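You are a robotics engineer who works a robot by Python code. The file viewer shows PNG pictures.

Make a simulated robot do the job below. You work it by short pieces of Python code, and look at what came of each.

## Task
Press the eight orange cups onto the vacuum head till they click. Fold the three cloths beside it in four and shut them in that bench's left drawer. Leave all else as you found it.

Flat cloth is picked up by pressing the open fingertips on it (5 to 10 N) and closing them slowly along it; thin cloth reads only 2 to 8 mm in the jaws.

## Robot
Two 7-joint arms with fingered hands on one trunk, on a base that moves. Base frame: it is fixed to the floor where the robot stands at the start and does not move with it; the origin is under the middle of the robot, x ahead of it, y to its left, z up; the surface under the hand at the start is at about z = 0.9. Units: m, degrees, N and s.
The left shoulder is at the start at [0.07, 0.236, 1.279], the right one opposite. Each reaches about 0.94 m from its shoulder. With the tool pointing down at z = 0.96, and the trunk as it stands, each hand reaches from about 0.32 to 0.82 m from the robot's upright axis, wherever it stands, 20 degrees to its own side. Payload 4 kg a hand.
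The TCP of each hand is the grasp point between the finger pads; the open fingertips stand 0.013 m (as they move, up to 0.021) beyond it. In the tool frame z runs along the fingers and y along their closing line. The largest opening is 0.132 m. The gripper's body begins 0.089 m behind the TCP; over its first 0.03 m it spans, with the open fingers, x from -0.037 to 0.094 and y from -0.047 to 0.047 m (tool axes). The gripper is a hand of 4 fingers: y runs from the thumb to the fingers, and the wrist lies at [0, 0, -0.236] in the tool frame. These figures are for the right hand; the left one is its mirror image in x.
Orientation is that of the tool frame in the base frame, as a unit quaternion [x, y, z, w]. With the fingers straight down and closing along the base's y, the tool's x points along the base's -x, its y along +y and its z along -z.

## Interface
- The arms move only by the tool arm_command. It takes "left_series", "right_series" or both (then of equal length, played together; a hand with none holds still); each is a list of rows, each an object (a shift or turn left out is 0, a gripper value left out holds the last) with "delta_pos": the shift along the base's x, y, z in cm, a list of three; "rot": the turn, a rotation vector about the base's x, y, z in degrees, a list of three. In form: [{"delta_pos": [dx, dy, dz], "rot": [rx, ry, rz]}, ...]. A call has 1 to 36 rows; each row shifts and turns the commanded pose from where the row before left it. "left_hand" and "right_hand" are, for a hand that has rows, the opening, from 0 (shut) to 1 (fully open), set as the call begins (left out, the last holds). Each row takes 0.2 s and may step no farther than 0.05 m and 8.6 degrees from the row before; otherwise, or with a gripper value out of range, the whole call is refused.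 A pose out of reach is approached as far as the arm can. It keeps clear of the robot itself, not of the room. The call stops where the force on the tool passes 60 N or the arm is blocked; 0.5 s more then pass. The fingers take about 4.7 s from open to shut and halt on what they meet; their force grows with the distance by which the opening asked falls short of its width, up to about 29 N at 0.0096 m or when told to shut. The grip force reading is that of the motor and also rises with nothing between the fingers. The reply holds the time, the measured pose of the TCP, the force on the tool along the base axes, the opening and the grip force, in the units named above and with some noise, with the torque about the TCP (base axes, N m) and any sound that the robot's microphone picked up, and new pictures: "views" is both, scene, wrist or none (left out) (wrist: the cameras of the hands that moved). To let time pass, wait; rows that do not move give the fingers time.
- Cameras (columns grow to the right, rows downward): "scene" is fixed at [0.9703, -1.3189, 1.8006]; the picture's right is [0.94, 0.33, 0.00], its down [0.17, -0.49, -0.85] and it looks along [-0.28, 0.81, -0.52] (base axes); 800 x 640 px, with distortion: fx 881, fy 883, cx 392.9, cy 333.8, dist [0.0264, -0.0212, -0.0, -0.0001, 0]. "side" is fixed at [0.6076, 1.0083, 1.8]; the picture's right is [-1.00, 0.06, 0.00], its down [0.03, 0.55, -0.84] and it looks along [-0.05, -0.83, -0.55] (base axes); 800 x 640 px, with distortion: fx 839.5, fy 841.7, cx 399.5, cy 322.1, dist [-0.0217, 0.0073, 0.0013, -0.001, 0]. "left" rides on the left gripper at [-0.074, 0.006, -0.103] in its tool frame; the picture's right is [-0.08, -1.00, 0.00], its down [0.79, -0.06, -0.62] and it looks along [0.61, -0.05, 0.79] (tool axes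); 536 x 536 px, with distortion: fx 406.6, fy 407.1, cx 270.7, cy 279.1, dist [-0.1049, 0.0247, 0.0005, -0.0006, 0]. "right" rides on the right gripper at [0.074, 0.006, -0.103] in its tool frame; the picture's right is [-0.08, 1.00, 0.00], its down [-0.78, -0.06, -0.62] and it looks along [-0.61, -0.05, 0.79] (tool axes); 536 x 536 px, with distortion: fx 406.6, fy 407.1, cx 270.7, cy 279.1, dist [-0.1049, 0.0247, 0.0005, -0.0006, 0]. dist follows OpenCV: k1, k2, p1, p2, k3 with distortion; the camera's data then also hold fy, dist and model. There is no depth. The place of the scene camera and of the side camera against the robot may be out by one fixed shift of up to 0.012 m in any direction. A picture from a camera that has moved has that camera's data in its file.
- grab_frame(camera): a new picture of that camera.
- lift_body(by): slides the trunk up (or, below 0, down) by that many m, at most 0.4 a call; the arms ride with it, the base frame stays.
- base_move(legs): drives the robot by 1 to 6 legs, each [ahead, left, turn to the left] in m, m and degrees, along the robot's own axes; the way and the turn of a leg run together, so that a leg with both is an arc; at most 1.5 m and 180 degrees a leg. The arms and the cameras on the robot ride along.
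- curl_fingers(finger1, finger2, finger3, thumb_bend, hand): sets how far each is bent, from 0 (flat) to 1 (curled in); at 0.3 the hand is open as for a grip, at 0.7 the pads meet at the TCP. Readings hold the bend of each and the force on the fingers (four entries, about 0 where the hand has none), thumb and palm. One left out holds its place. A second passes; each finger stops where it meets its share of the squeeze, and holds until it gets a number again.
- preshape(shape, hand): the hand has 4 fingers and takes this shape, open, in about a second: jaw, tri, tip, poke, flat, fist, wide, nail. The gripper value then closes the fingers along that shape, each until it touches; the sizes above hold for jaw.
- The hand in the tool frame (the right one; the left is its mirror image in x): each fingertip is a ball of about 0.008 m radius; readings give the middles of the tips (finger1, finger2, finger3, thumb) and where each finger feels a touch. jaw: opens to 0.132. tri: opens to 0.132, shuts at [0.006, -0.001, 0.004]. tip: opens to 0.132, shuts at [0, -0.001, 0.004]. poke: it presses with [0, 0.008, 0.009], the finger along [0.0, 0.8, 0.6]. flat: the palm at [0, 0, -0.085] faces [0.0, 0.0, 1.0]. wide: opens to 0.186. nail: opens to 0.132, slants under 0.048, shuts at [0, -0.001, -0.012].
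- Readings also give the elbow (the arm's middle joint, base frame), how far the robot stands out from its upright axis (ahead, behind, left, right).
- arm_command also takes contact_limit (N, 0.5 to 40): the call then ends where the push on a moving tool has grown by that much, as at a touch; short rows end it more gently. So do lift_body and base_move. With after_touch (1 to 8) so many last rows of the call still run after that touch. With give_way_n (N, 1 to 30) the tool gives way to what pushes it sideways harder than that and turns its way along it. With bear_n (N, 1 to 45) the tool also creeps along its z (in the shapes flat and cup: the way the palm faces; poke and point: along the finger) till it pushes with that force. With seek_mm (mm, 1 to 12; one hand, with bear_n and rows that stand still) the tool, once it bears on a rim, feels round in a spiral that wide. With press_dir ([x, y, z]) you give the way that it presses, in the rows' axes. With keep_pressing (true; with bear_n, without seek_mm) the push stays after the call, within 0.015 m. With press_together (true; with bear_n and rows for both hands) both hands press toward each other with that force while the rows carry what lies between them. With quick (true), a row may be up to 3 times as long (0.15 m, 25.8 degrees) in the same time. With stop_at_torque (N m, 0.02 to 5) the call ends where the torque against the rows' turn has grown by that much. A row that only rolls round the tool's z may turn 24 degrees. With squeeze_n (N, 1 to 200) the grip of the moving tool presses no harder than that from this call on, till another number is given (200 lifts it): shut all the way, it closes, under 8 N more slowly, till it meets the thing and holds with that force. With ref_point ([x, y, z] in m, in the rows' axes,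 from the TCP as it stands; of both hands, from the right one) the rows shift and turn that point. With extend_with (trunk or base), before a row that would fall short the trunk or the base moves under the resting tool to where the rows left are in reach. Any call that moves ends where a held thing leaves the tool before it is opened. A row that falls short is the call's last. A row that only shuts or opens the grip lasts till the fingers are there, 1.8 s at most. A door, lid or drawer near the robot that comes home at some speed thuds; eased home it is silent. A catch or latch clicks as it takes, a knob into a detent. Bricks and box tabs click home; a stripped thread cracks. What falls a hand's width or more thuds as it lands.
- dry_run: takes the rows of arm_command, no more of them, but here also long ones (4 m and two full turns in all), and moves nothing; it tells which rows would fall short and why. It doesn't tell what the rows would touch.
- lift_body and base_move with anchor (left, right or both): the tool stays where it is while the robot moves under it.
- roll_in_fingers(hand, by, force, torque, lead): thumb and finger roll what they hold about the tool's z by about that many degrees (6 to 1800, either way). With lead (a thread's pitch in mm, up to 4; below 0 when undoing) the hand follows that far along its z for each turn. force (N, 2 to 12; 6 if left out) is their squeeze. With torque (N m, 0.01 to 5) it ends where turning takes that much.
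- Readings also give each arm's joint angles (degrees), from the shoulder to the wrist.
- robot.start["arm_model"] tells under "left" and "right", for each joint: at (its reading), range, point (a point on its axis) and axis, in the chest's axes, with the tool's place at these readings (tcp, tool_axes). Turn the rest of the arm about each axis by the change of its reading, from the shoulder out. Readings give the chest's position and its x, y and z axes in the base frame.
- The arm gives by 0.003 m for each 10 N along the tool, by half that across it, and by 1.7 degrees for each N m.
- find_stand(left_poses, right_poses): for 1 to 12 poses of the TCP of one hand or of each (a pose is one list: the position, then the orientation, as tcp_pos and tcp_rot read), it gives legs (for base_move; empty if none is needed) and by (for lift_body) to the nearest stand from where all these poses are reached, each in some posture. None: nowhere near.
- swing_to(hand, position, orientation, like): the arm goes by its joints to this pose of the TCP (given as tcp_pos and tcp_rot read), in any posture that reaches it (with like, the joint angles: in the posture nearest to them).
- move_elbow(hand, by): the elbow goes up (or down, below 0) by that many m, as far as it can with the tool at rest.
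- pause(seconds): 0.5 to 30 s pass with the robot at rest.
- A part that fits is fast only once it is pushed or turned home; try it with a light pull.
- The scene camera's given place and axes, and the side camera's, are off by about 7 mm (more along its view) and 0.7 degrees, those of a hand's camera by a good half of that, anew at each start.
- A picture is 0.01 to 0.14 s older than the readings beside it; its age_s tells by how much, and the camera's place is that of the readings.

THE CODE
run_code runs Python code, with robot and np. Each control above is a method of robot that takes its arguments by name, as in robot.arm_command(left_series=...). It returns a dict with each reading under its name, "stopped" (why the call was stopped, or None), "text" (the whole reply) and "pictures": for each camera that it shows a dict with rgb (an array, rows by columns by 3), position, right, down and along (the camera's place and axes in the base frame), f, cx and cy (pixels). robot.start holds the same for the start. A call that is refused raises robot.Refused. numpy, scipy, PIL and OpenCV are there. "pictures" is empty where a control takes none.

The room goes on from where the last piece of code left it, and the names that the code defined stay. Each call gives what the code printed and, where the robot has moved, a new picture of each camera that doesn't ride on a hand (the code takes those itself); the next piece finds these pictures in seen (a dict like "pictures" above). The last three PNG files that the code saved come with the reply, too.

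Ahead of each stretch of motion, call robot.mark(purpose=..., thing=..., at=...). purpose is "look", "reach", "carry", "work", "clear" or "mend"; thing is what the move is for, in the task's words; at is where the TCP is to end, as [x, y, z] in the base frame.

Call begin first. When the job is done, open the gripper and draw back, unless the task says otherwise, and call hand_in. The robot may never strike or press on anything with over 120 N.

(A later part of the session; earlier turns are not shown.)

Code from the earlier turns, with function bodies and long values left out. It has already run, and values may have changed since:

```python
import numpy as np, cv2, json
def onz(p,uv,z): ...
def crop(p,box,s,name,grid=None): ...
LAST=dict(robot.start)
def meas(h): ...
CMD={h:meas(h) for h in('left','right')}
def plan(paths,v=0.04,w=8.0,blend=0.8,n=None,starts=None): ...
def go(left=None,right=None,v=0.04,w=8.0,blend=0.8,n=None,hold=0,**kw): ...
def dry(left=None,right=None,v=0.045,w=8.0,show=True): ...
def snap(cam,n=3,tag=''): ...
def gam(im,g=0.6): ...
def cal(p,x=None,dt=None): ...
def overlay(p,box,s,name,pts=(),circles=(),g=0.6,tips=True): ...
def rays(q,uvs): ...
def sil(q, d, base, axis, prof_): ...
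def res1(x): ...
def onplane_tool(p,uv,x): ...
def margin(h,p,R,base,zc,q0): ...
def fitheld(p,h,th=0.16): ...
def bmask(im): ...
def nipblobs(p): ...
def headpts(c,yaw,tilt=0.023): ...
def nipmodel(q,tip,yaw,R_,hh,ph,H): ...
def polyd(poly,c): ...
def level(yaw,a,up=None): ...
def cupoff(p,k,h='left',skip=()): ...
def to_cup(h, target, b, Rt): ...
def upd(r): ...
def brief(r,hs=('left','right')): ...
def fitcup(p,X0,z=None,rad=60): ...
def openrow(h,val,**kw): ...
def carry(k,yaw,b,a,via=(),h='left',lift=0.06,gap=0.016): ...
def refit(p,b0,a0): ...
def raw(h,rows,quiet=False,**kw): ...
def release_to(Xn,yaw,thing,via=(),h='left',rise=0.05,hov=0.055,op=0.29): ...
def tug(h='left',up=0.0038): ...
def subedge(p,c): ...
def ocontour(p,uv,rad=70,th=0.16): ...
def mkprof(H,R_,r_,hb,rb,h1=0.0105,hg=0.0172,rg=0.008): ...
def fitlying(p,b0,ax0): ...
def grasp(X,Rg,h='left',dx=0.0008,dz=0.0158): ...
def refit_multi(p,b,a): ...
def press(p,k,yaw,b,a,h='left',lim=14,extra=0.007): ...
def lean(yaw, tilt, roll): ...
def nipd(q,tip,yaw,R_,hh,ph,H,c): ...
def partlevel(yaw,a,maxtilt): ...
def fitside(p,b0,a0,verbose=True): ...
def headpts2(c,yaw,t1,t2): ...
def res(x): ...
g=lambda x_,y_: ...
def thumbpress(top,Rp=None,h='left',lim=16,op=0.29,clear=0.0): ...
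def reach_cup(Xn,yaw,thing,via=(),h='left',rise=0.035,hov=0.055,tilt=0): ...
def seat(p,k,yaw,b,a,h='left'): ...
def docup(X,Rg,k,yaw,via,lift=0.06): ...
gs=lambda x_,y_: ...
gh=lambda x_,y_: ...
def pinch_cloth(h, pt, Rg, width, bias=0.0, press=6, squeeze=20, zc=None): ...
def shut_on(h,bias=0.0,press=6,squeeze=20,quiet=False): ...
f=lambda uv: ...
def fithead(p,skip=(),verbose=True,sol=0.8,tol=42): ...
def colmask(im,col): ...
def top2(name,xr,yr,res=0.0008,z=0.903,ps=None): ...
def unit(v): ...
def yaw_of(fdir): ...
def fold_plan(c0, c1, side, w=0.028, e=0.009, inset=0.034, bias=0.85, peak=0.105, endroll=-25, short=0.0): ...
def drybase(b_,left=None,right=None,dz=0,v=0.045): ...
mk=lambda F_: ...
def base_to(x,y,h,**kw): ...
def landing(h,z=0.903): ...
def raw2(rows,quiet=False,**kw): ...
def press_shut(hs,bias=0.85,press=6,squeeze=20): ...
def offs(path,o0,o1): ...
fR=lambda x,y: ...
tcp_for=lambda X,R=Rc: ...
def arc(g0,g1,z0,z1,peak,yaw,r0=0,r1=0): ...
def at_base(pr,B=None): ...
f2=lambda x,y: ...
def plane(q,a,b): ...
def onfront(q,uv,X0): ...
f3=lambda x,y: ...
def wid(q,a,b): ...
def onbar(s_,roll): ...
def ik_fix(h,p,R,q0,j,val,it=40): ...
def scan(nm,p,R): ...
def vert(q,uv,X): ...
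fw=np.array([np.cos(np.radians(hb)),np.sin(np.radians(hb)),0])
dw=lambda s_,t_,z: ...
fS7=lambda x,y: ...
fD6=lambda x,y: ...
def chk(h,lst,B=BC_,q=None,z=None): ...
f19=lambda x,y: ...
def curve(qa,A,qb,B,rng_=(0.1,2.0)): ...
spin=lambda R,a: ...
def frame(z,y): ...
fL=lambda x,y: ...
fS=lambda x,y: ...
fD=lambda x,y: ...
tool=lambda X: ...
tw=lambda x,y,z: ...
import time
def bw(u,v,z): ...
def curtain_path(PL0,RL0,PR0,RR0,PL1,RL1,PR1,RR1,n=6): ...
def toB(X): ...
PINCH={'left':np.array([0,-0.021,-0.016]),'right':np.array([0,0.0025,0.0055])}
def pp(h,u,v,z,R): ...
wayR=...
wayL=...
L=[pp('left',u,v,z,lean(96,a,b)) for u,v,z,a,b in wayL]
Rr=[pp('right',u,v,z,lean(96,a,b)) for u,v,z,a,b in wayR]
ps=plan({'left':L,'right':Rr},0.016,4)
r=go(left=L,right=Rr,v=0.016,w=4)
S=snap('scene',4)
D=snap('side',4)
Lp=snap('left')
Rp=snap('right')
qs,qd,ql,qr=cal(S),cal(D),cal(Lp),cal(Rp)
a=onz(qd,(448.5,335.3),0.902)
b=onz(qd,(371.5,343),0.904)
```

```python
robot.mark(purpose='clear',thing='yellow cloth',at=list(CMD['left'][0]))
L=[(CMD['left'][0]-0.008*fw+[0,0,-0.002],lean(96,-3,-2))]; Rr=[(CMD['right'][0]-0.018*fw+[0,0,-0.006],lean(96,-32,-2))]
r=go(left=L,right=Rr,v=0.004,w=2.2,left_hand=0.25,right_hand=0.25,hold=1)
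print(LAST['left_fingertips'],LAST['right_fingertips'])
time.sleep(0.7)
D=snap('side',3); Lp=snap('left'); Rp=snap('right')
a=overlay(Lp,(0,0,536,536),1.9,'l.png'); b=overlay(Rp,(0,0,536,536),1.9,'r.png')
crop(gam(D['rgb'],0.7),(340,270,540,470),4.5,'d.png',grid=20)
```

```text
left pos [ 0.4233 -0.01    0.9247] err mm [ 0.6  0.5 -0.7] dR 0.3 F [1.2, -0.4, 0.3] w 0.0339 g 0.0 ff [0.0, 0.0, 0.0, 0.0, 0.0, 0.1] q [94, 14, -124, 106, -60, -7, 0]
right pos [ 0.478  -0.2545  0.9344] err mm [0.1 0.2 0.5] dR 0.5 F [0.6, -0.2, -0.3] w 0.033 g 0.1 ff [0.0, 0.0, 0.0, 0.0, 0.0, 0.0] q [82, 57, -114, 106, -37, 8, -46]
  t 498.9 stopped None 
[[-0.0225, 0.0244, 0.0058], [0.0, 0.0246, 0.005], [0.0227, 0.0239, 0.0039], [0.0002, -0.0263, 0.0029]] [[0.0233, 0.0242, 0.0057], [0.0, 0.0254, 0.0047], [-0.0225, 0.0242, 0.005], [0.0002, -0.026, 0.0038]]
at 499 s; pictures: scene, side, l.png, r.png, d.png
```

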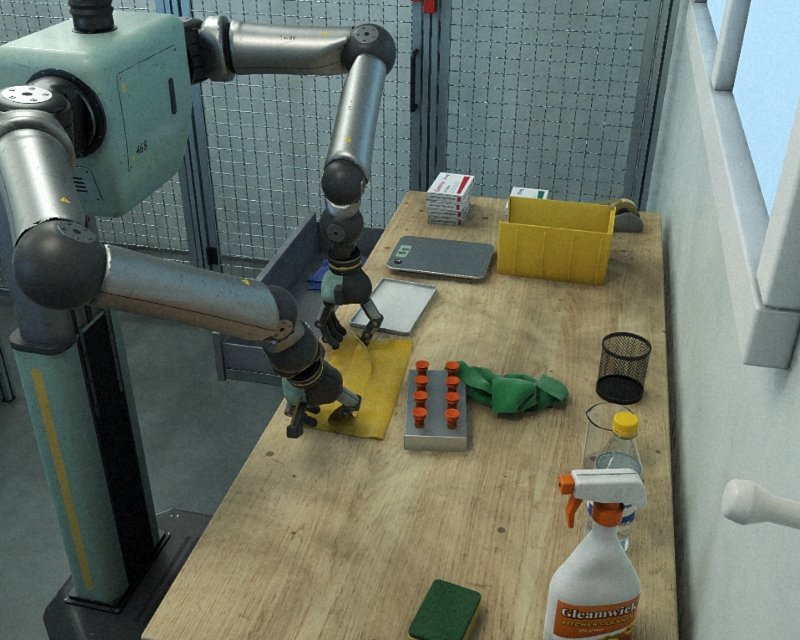

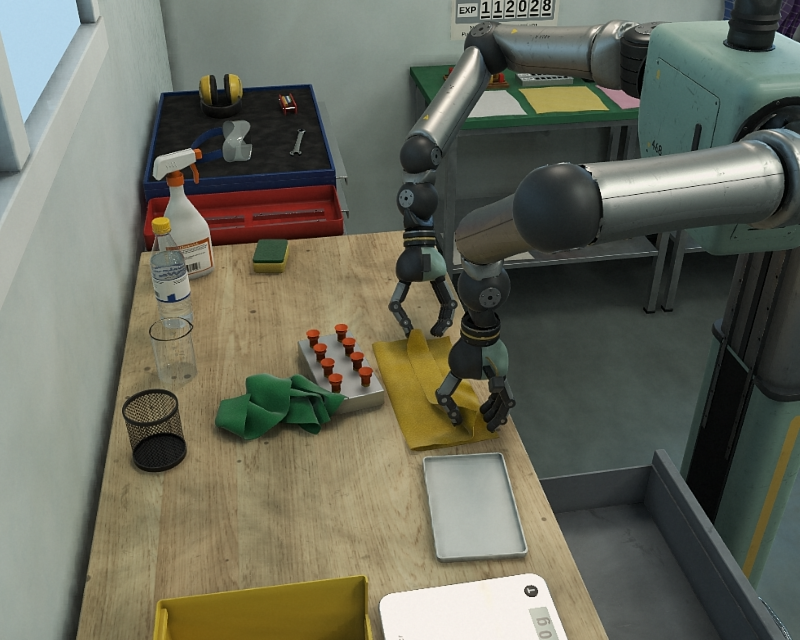

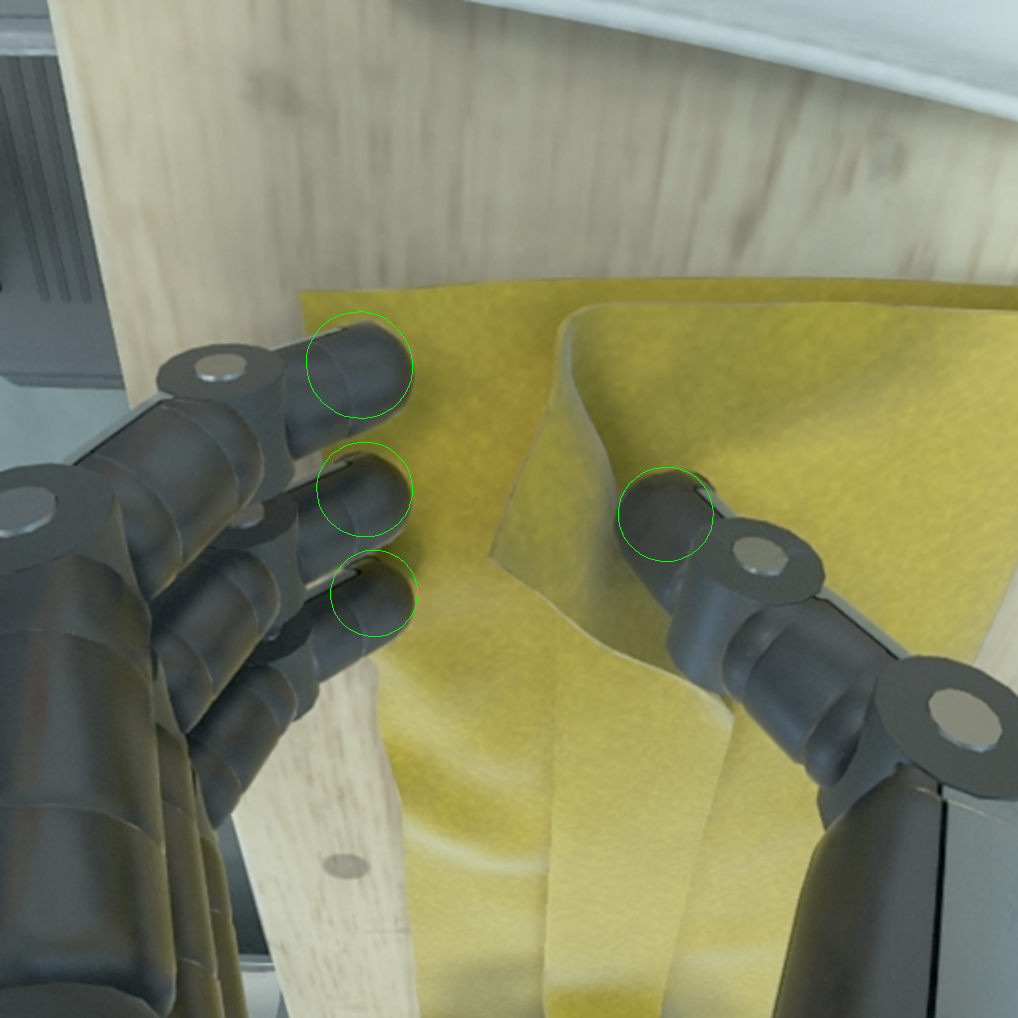

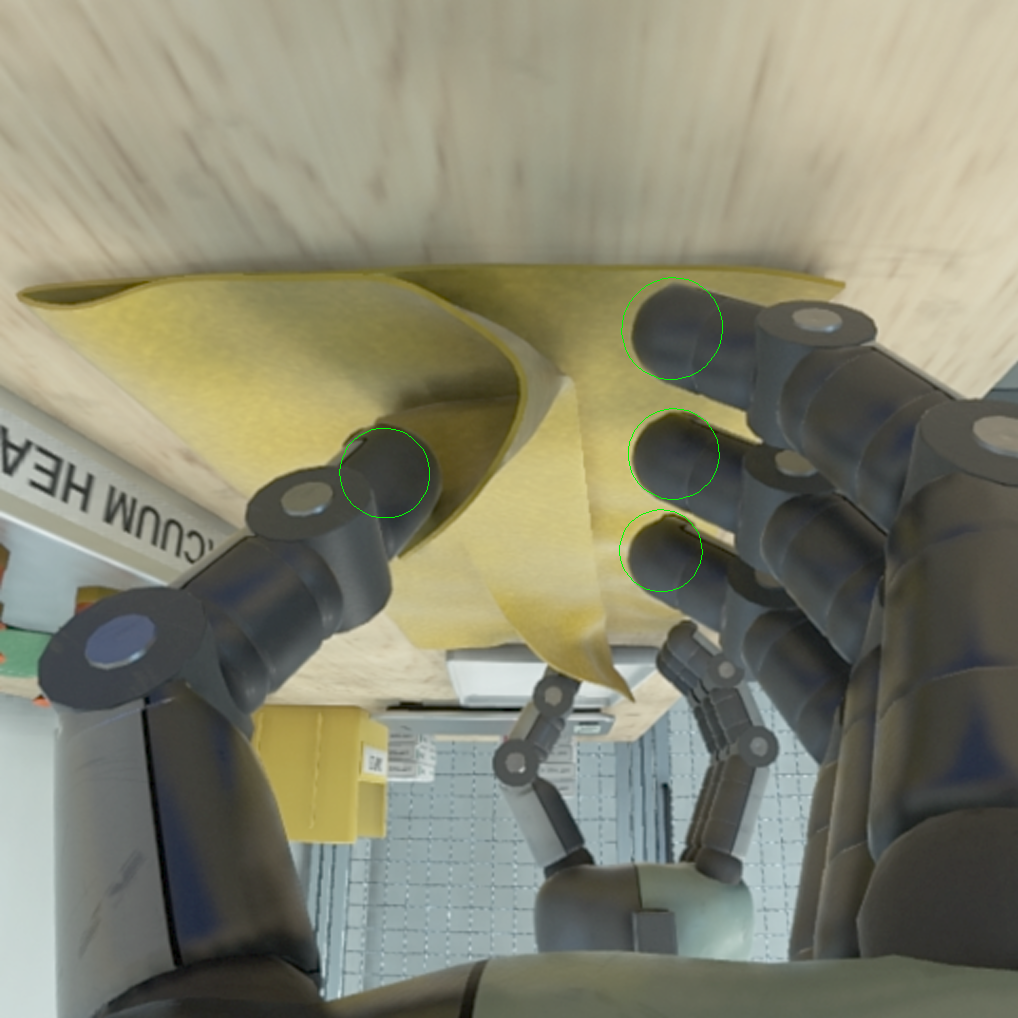

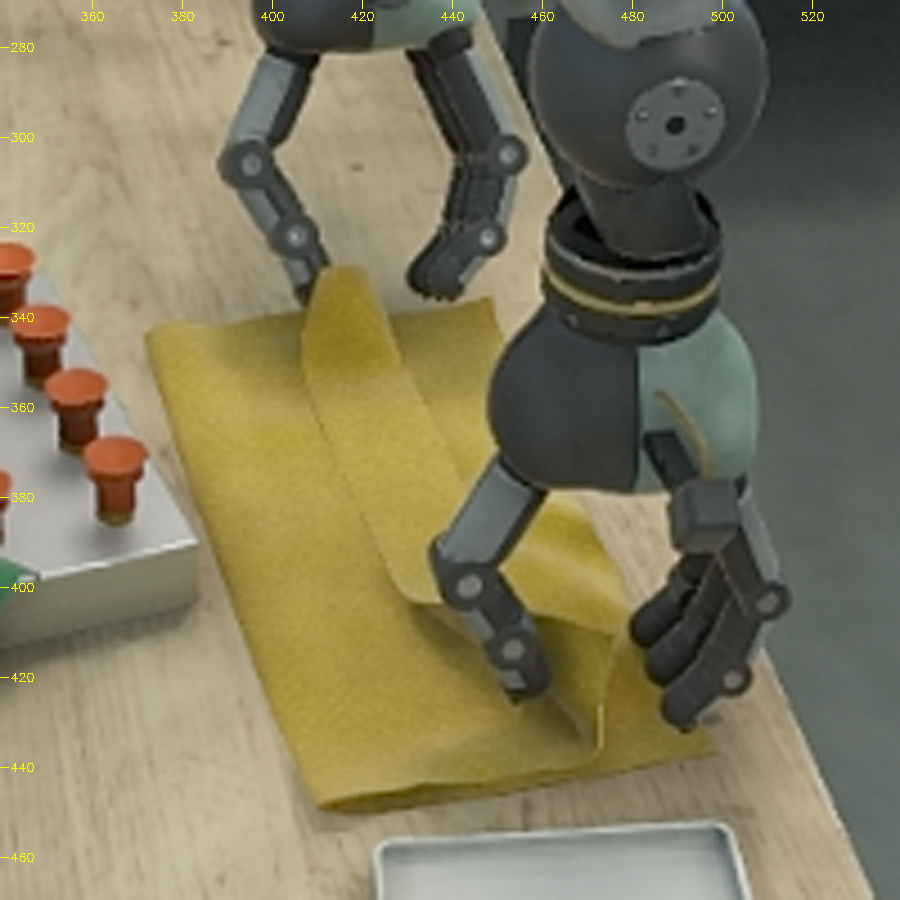

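```python
TH=np.array([0,-0.026,0.0035])
def pt(u,v,z,R,off=TH): return (bw(u,v,z)-R.apply(off),R)
print([toB(meas(h)[0]+meas(h)[1].apply(TH)) for h in('left','right')])
L=[pt(0.085,0.112,0.919,lean(96,0,6)),pt(0.055,0.095,0.918,lean(96,3,10)),pt(0.03,0.09,0.921,lean(96,5,12)),pt(0.02,0.09,0.94,lean(96,6,12))]
Rr=[pt(0.097,-0.10,0.922,lean(96,-24,7)),pt(0.065,-0.082,0.918,lean(96,-16,12)),pt(0.04,-0.077,0.921,lean(96,-14,13)),pt(0.03,-0.077,0.94,lean(96,-14,13))]
r=dry(left=L,right=Rr,show=True); assert 'every row' in r['text'], r['text']
robot.mark(purpose='work',thing='yellow cloth',at=list(L[-1][0]))
r=go(left=L,right=Rr,v=0.010,w=4)
time.sleep(0.7)
D=snap('side',3); Lp=snap('left'); Rp=snap('right')
a=overlay(Lp,(0,0,536,536),1.9,'l.png'); b=overlay(Rp,(0,0,536,536),1.9,'r.png')
crop(gam(D['rgb'],0.7),(340,270,540,470),4.5,'d.png',grid=20)
```

```text
[array([0.097, 0.128, 0.922]), array([ 0.127, -0.118,  0.933])]
DRY: every row is in reach
left fingertips at the last pose, as now bent (base frame): [[0.324, -0.037, 0.946], [0.326, -0.059, 0.95], [0.33, -0.082, 0.952], [0.376, -0.054, 0.941]]
right fingertips at the last pose, as now bent (base frame): [[0.356, -0.246, 0.944], [0.354, -0.224, 0.95], [0.354, -0.202, 0.955], [0.404, -0.219, 0.94]]
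left pos [ 0.3512 -0.0564  0.9499] err mm [ 0.5  0.8 -1.1] dR 0.4 F [1.0, -0.9, 0.4] w 0.0339 g 0.0 ff [0.0, 0.0, 0.0, 0.0, 0.0, 0.0] q [92, 19, -118, 112, -58, 4, 1]
right pos [ 0.3797 -0.2221  0.9498] err mm [-0.6  0.2 -0.6] dR 0.5 F [0.0, -0.2, -1.1] w 0.033 g 0.1 ff [0.0, 0.0, 0.1, 0.0, 0.0, 0.0] q [86, 43, -113, 116, -59, 4, -19]
  t 502.4 stopped None
at 502 s; pictures: scene, side, l.png, r.png, d.png
```

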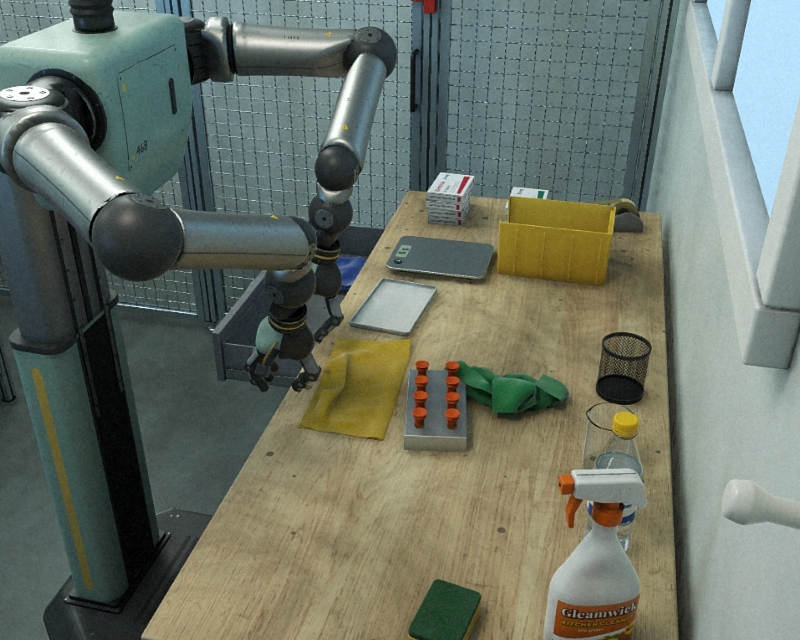

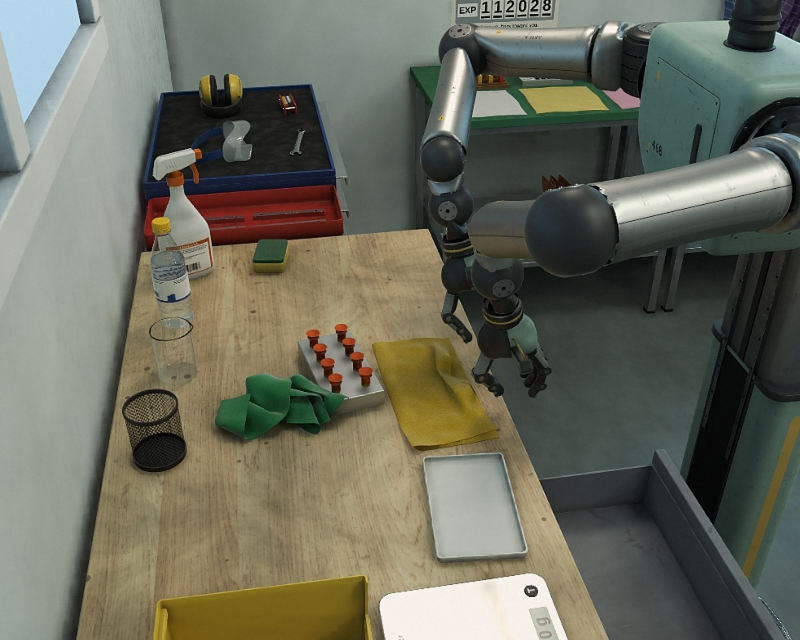

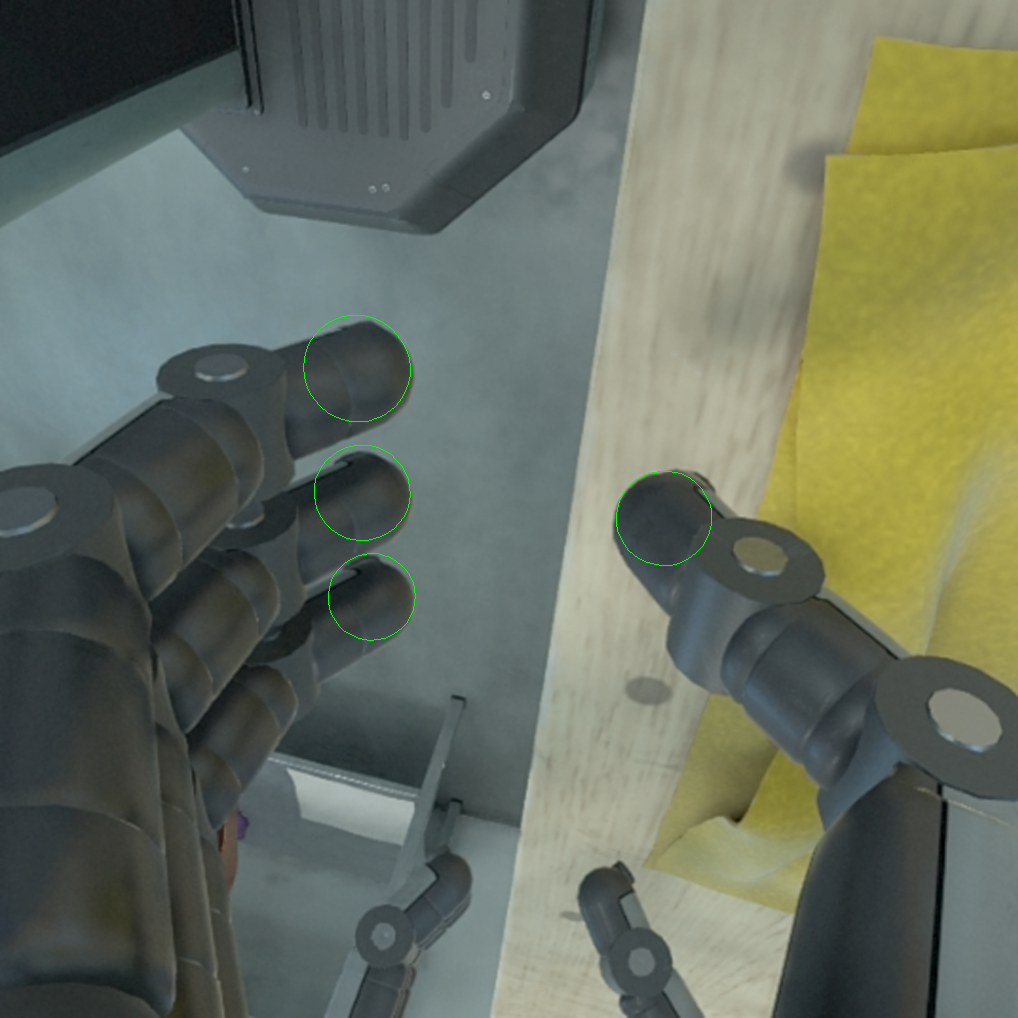

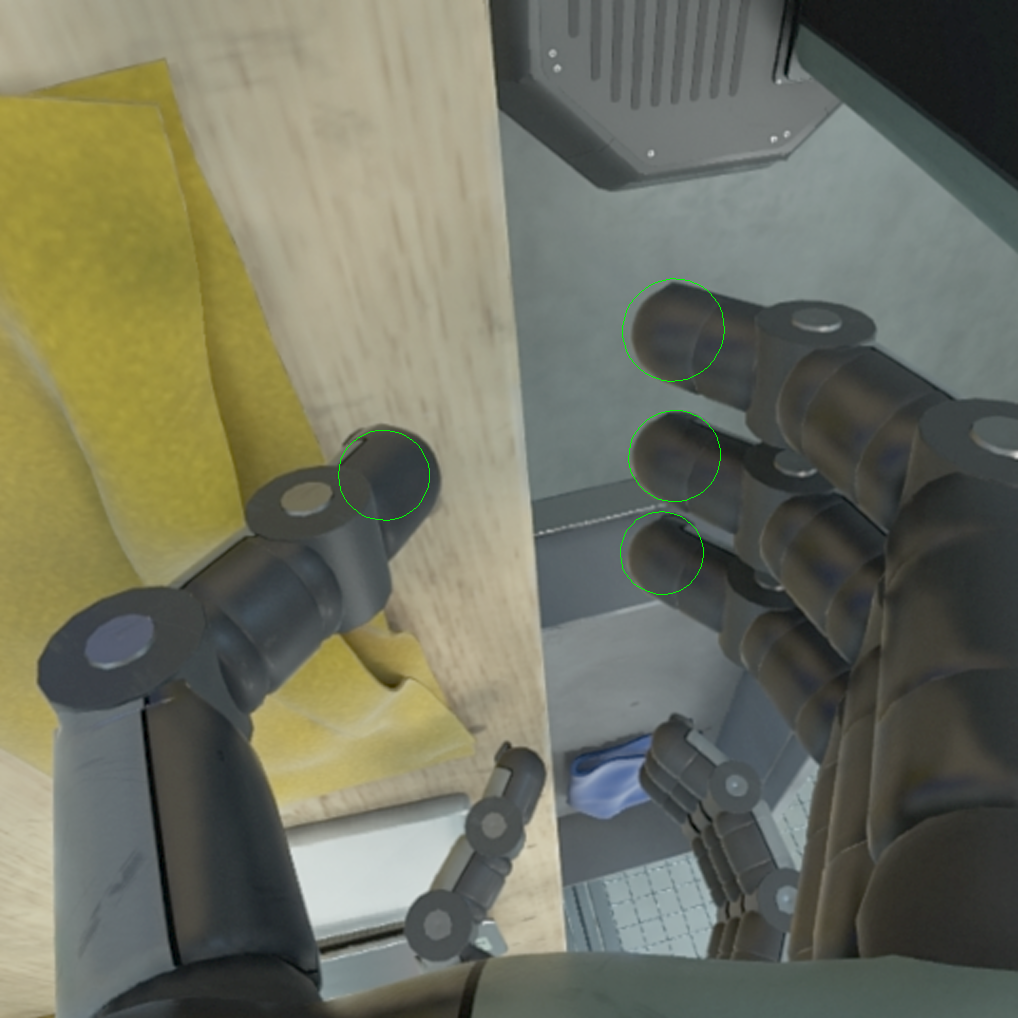

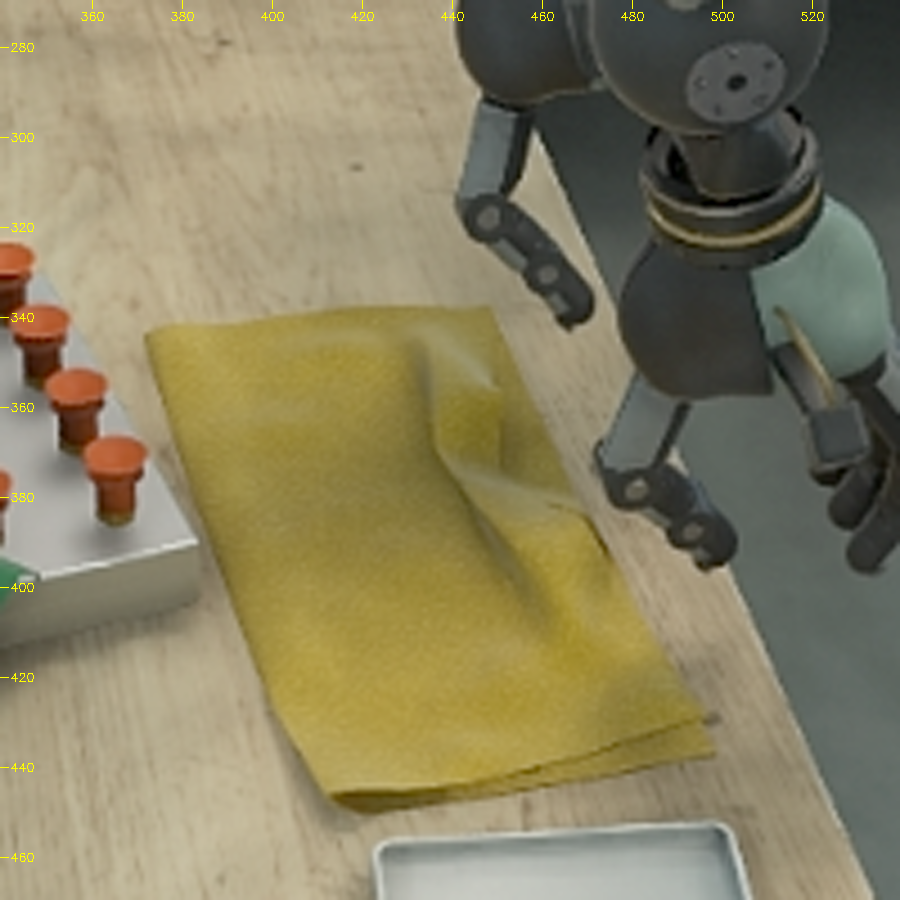

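```python
S=snap('scene',4); D=snap('side',4); qs,qd,ql,qr=cal(S),cal(D),cal(Lp),cal(Rp)
for n,uv in [('D',(875,38)),('A',(826,156))]: print(n,toB(onz(ql,np.array(uv)/1.9,0.903)))
for n,uv in [('C',(165,59)),('B',(159,106))]: print(n,toB(onz(qr,np.array(uv)/1.9,0.903)))
for n,uv in [('foldL',(412,446)),('foldL2',(420,450)),('foldR',(371.5,343)),('D',(498,436.7)),('C',(448.5,337))]: print(n,toB(onz(qd,uv,0.903)))
crop(gam(S['rgb'],0.8),(280,320,440,450),6,'s.png',grid=20)
for n,uv in [('foldR',(382,439)),('C',(300,426)),('foldL',(412,341))]: print(n,toB(onz(qs,uv,0.903)))
```

```text
D [0.037 0.157 0.903]
A [0.035 0.139 0.903]
C [ 0.048 -0.137  0.903]
B [ 0.051 -0.131  0.903]
foldL [0.173 0.153 0.903]
foldL2 [0.163 0.165 0.903]
foldR [ 0.196 -0.139  0.903]
D [0.034 0.156 0.903]
C [ 0.05  -0.133  0.903]
foldR [ 0.195 -0.132  0.903]
C [ 0.054 -0.131  0.903]
foldL [0.177 0.175 0.903]
at 502 s; pictures: s.png
```

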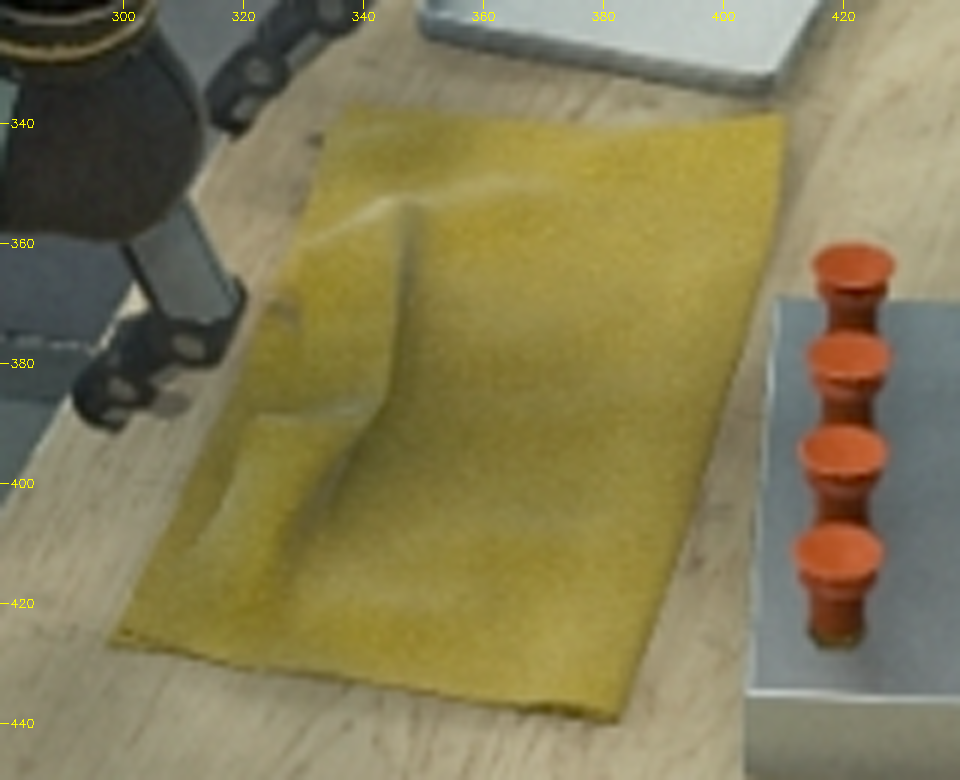

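```python
Rg=lean(188.9,0,0); G=bw(0.118,0.0115,0.923)
L=[(bw(0.04,0.06,0.975),lean(125,3,7)),(bw(0.095,0.02,0.972),lean(172,0,2)),(G+[0,0,0.025],Rg),(G,Rg)]
Rr=[(bw(0.02,-0.13,1.0),lean(96,-18,8)),(bw(0.10,-0.27,1.07),lean(96,-25,0))]
r=dry(left=L,right=Rr,show=True); assert 'every row' in r['text'], r['text']
robot.mark(purpose='reach',thing='yellow cloth',at=list(G))
r=go(left=L,right=Rr,v=0.025,w=7.5,left_hand=0.28)
Lp=snap('left'); overlay(Lp,(0,0,536,536),1.9,'l.png',pts=landing('left'))
print([toB(x) for x in landing('left')])
```

```text
DRY: every row is in reach
left fingertips at the last pose, as now bent (base frame): [[0.462, -0.149, 0.918], [0.485, -0.147, 0.919], [0.508, -0.142, 0.918], [0.477, -0.096, 0.921]]
right fingertips at the last pose, as now bent (base frame): [[0.471, -0.425, 1.056], [0.468, -0.404, 1.065], [0.467, -0.384, 1.075], [0.519, -0.399, 1.066]]
left pos [ 0.4823 -0.1223  0.9234] err mm [-0.4  0.9 -0.4] dR 0.2 F [1.0, -0.5, 0.4] w 0.0372 g 0.0 ff [0.0, 0.1, 0.0, 0.0, 0.0, 0.0] q [84, 1, -110, 80, -69, -3, 83]
right pos [ 0.4928 -0.404   1.0707] err mm [ 0.1  0.7 -0.7] dR 0.5 F [0.7, 0.1, -0.8] w 0.033 g 0.2 ff [0.0, 0.0, 0.0, 0.1, 0.1, 0.0] q [102, 73, -110, 107, -67, 22, -54]
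  t 506.2 stopped None 
[array([ 0.097, -0.016,  0.903]), array([ 0.119, -0.016,  0.903]), array([ 0.142, -0.014,  0.903]), array([0.117, 0.038, 0.903])]
at 506 s; pictures: scene, side, l.png
```

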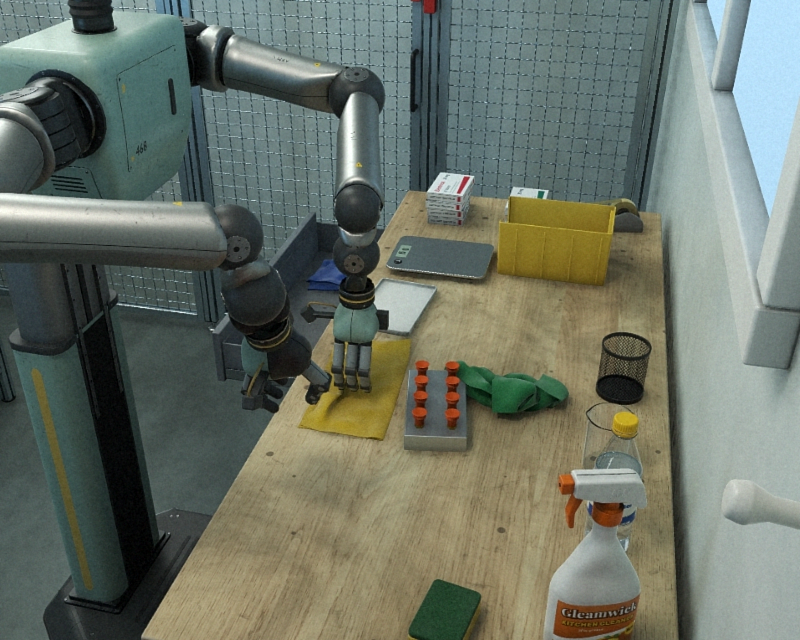

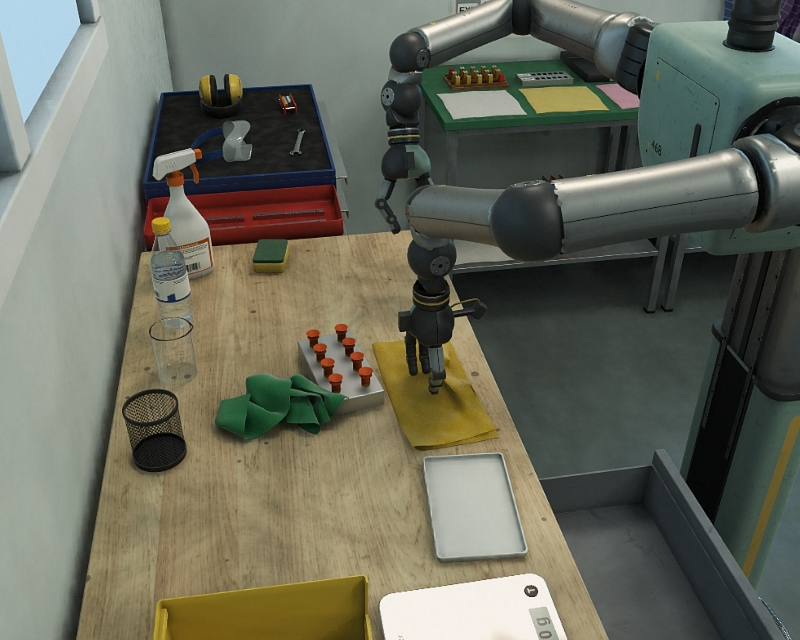

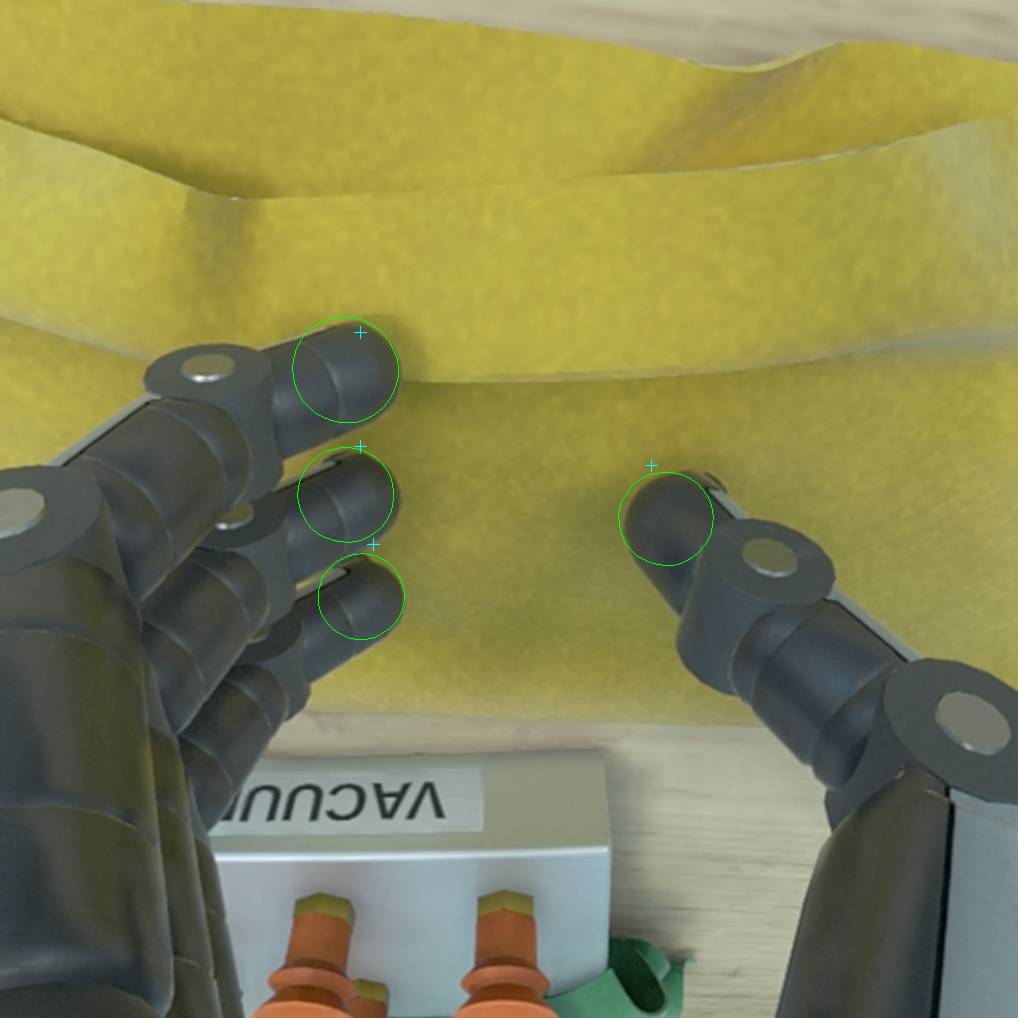

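```python
du=Rg.apply([-1,0,0]); print(du)
L=[(G+0.01*du+[0,0,-0.001],Rg),(G+0.062*du+[0,0,-0.001],Rg),(G+0.066*du+[0,0,0.018],Rg),(G+0.02*du+[0,0,0.026],Rg),(G+[0,0,0.02],Rg),(G+[0,0,0.004],Rg)]
robot.mark(purpose='work',thing='yellow cloth',at=list(G))
r=go(left=L,v=0.011,w=7.5)
Lp=snap('left'); overlay(Lp,(0,0,536,536),1.9,'l.png',pts=landing('left'))
D=snap('side',3);crop(gam(D['rgb'],0.7),(340,300,540,470),4.5,'d.png',grid=20)
```

```text
[-0.98795987 -0.15471039  0.        ]
left pos [ 0.4823 -0.1225  0.9274] err mm [-0.4  1.1 -0.4] dR 0.3 F [0.9, -0.9, 0.5] w 0.0372 g 0.1 ff [0.1, 0.1, 0.1, 0.0, 0.1, 0.0] q [84, 1, -109, 80, -70, -3, 83]
  t 510.0 stopped None
at 510 s; pictures: scene, side, l.png, d.png
```

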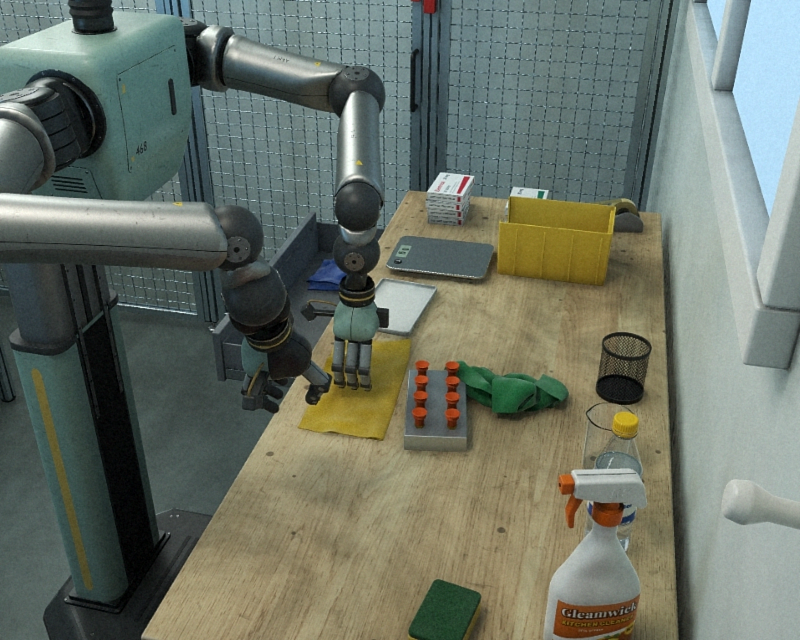

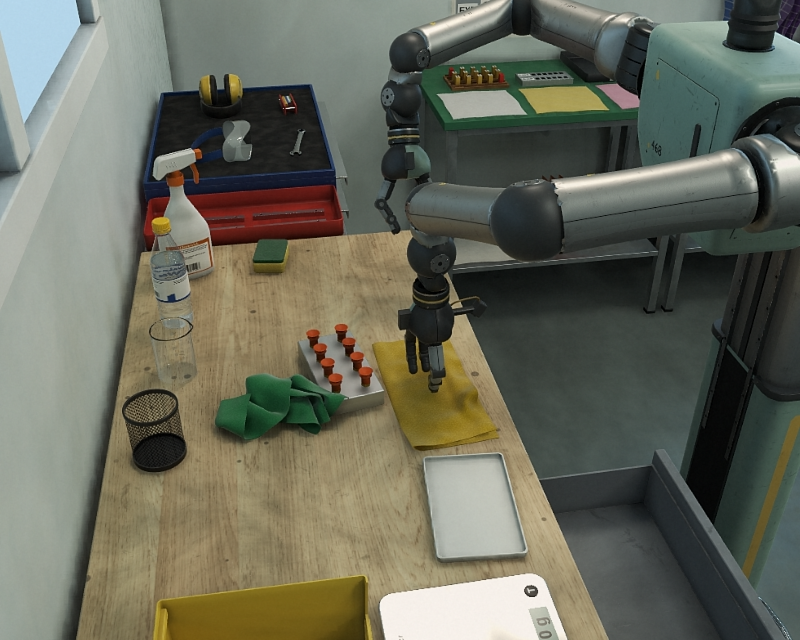

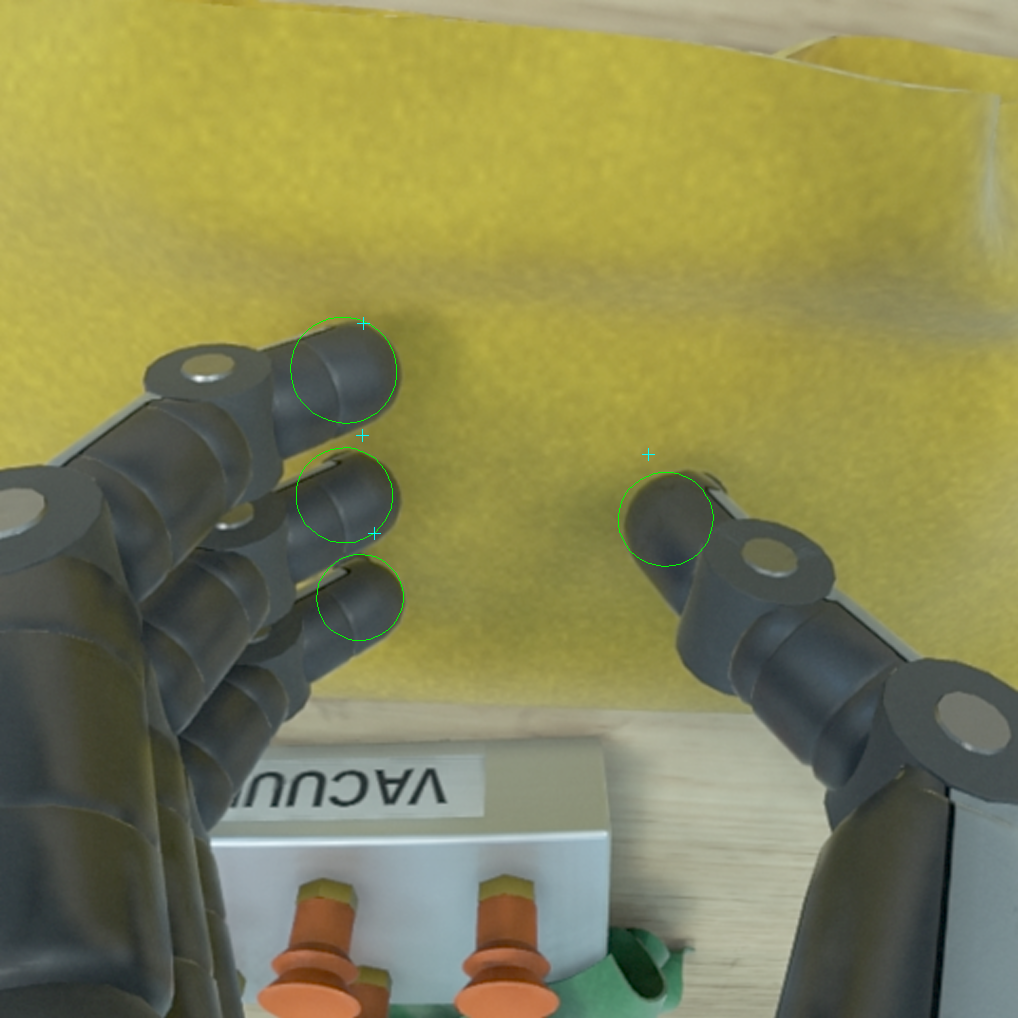

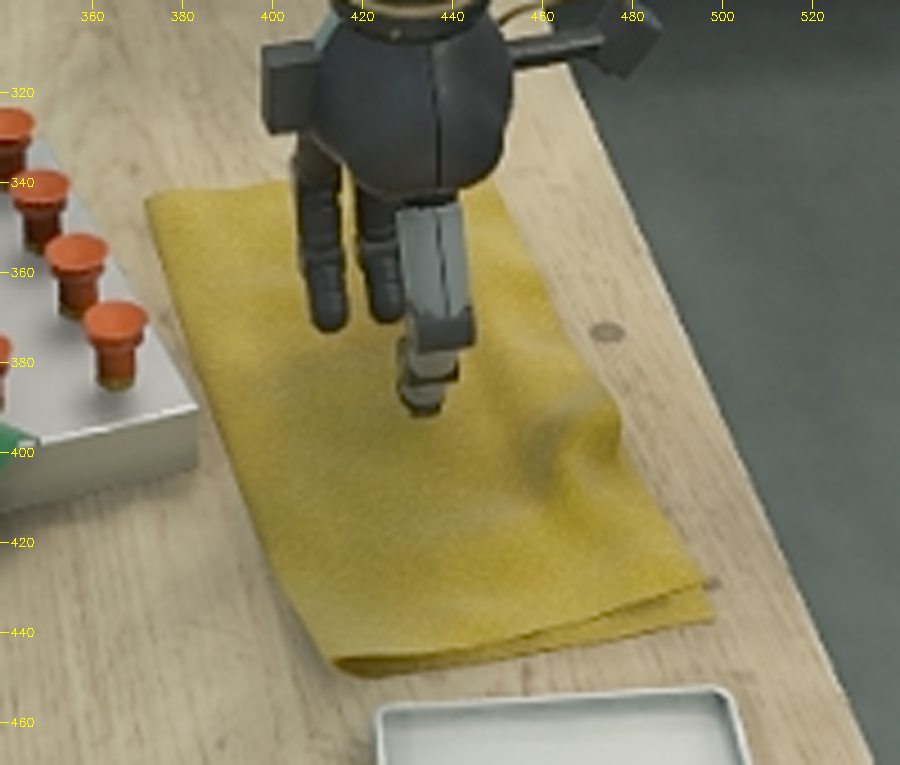

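```python
robot.mark(purpose='work',thing='yellow cloth',at=list(G))
r=go(left=[(G+[0,0,-0.003],Rg)],v=0.008,quiet=True)
r=press_shut(['left'])
print(LAST['left_fingertips'])
Lp=snap('left'); overlay(Lp,(0,0,536,536),1.9,'l.png')
D=snap('side',3);crop(gam(D['rgb'],0.7),(340,300,540,470),4.5,'d.png',grid=20)
```

```text
left pos [ 0.4821 -0.1229  0.9155] err mm [0. 0. 0.] dR 0.0 F [1.6, -0.4, 4.7] w 0.0378 g 0.0 ff [0.0, 0.1, 0.0, 0.0, 0.0, 0.0] q [83, 1, -110, 79, -69, -3, 82]
  t 511.5 stopped None 
left pos [ 0.4852 -0.1392  0.9162] err mm [0. 0. 0.] dR 0.0 F [1.3, -1.6, 6.1] w 0.0 g 20.5 ff [0.0, 0.0, 0.1, 0.0, 0.0, 0.0] q [83, -2, -110, 76, -69, -3, 82]
  t 514.0 stopped None 
[[-0.023, -0.0009, 0.0052], [-0.0002, 0.0053, 0.0066], [0.0228, 0.0007, 0.0043], [0.0006, -0.0124, 0.003]]
at 514 s; pictures: scene, side, l.png, d.png
```

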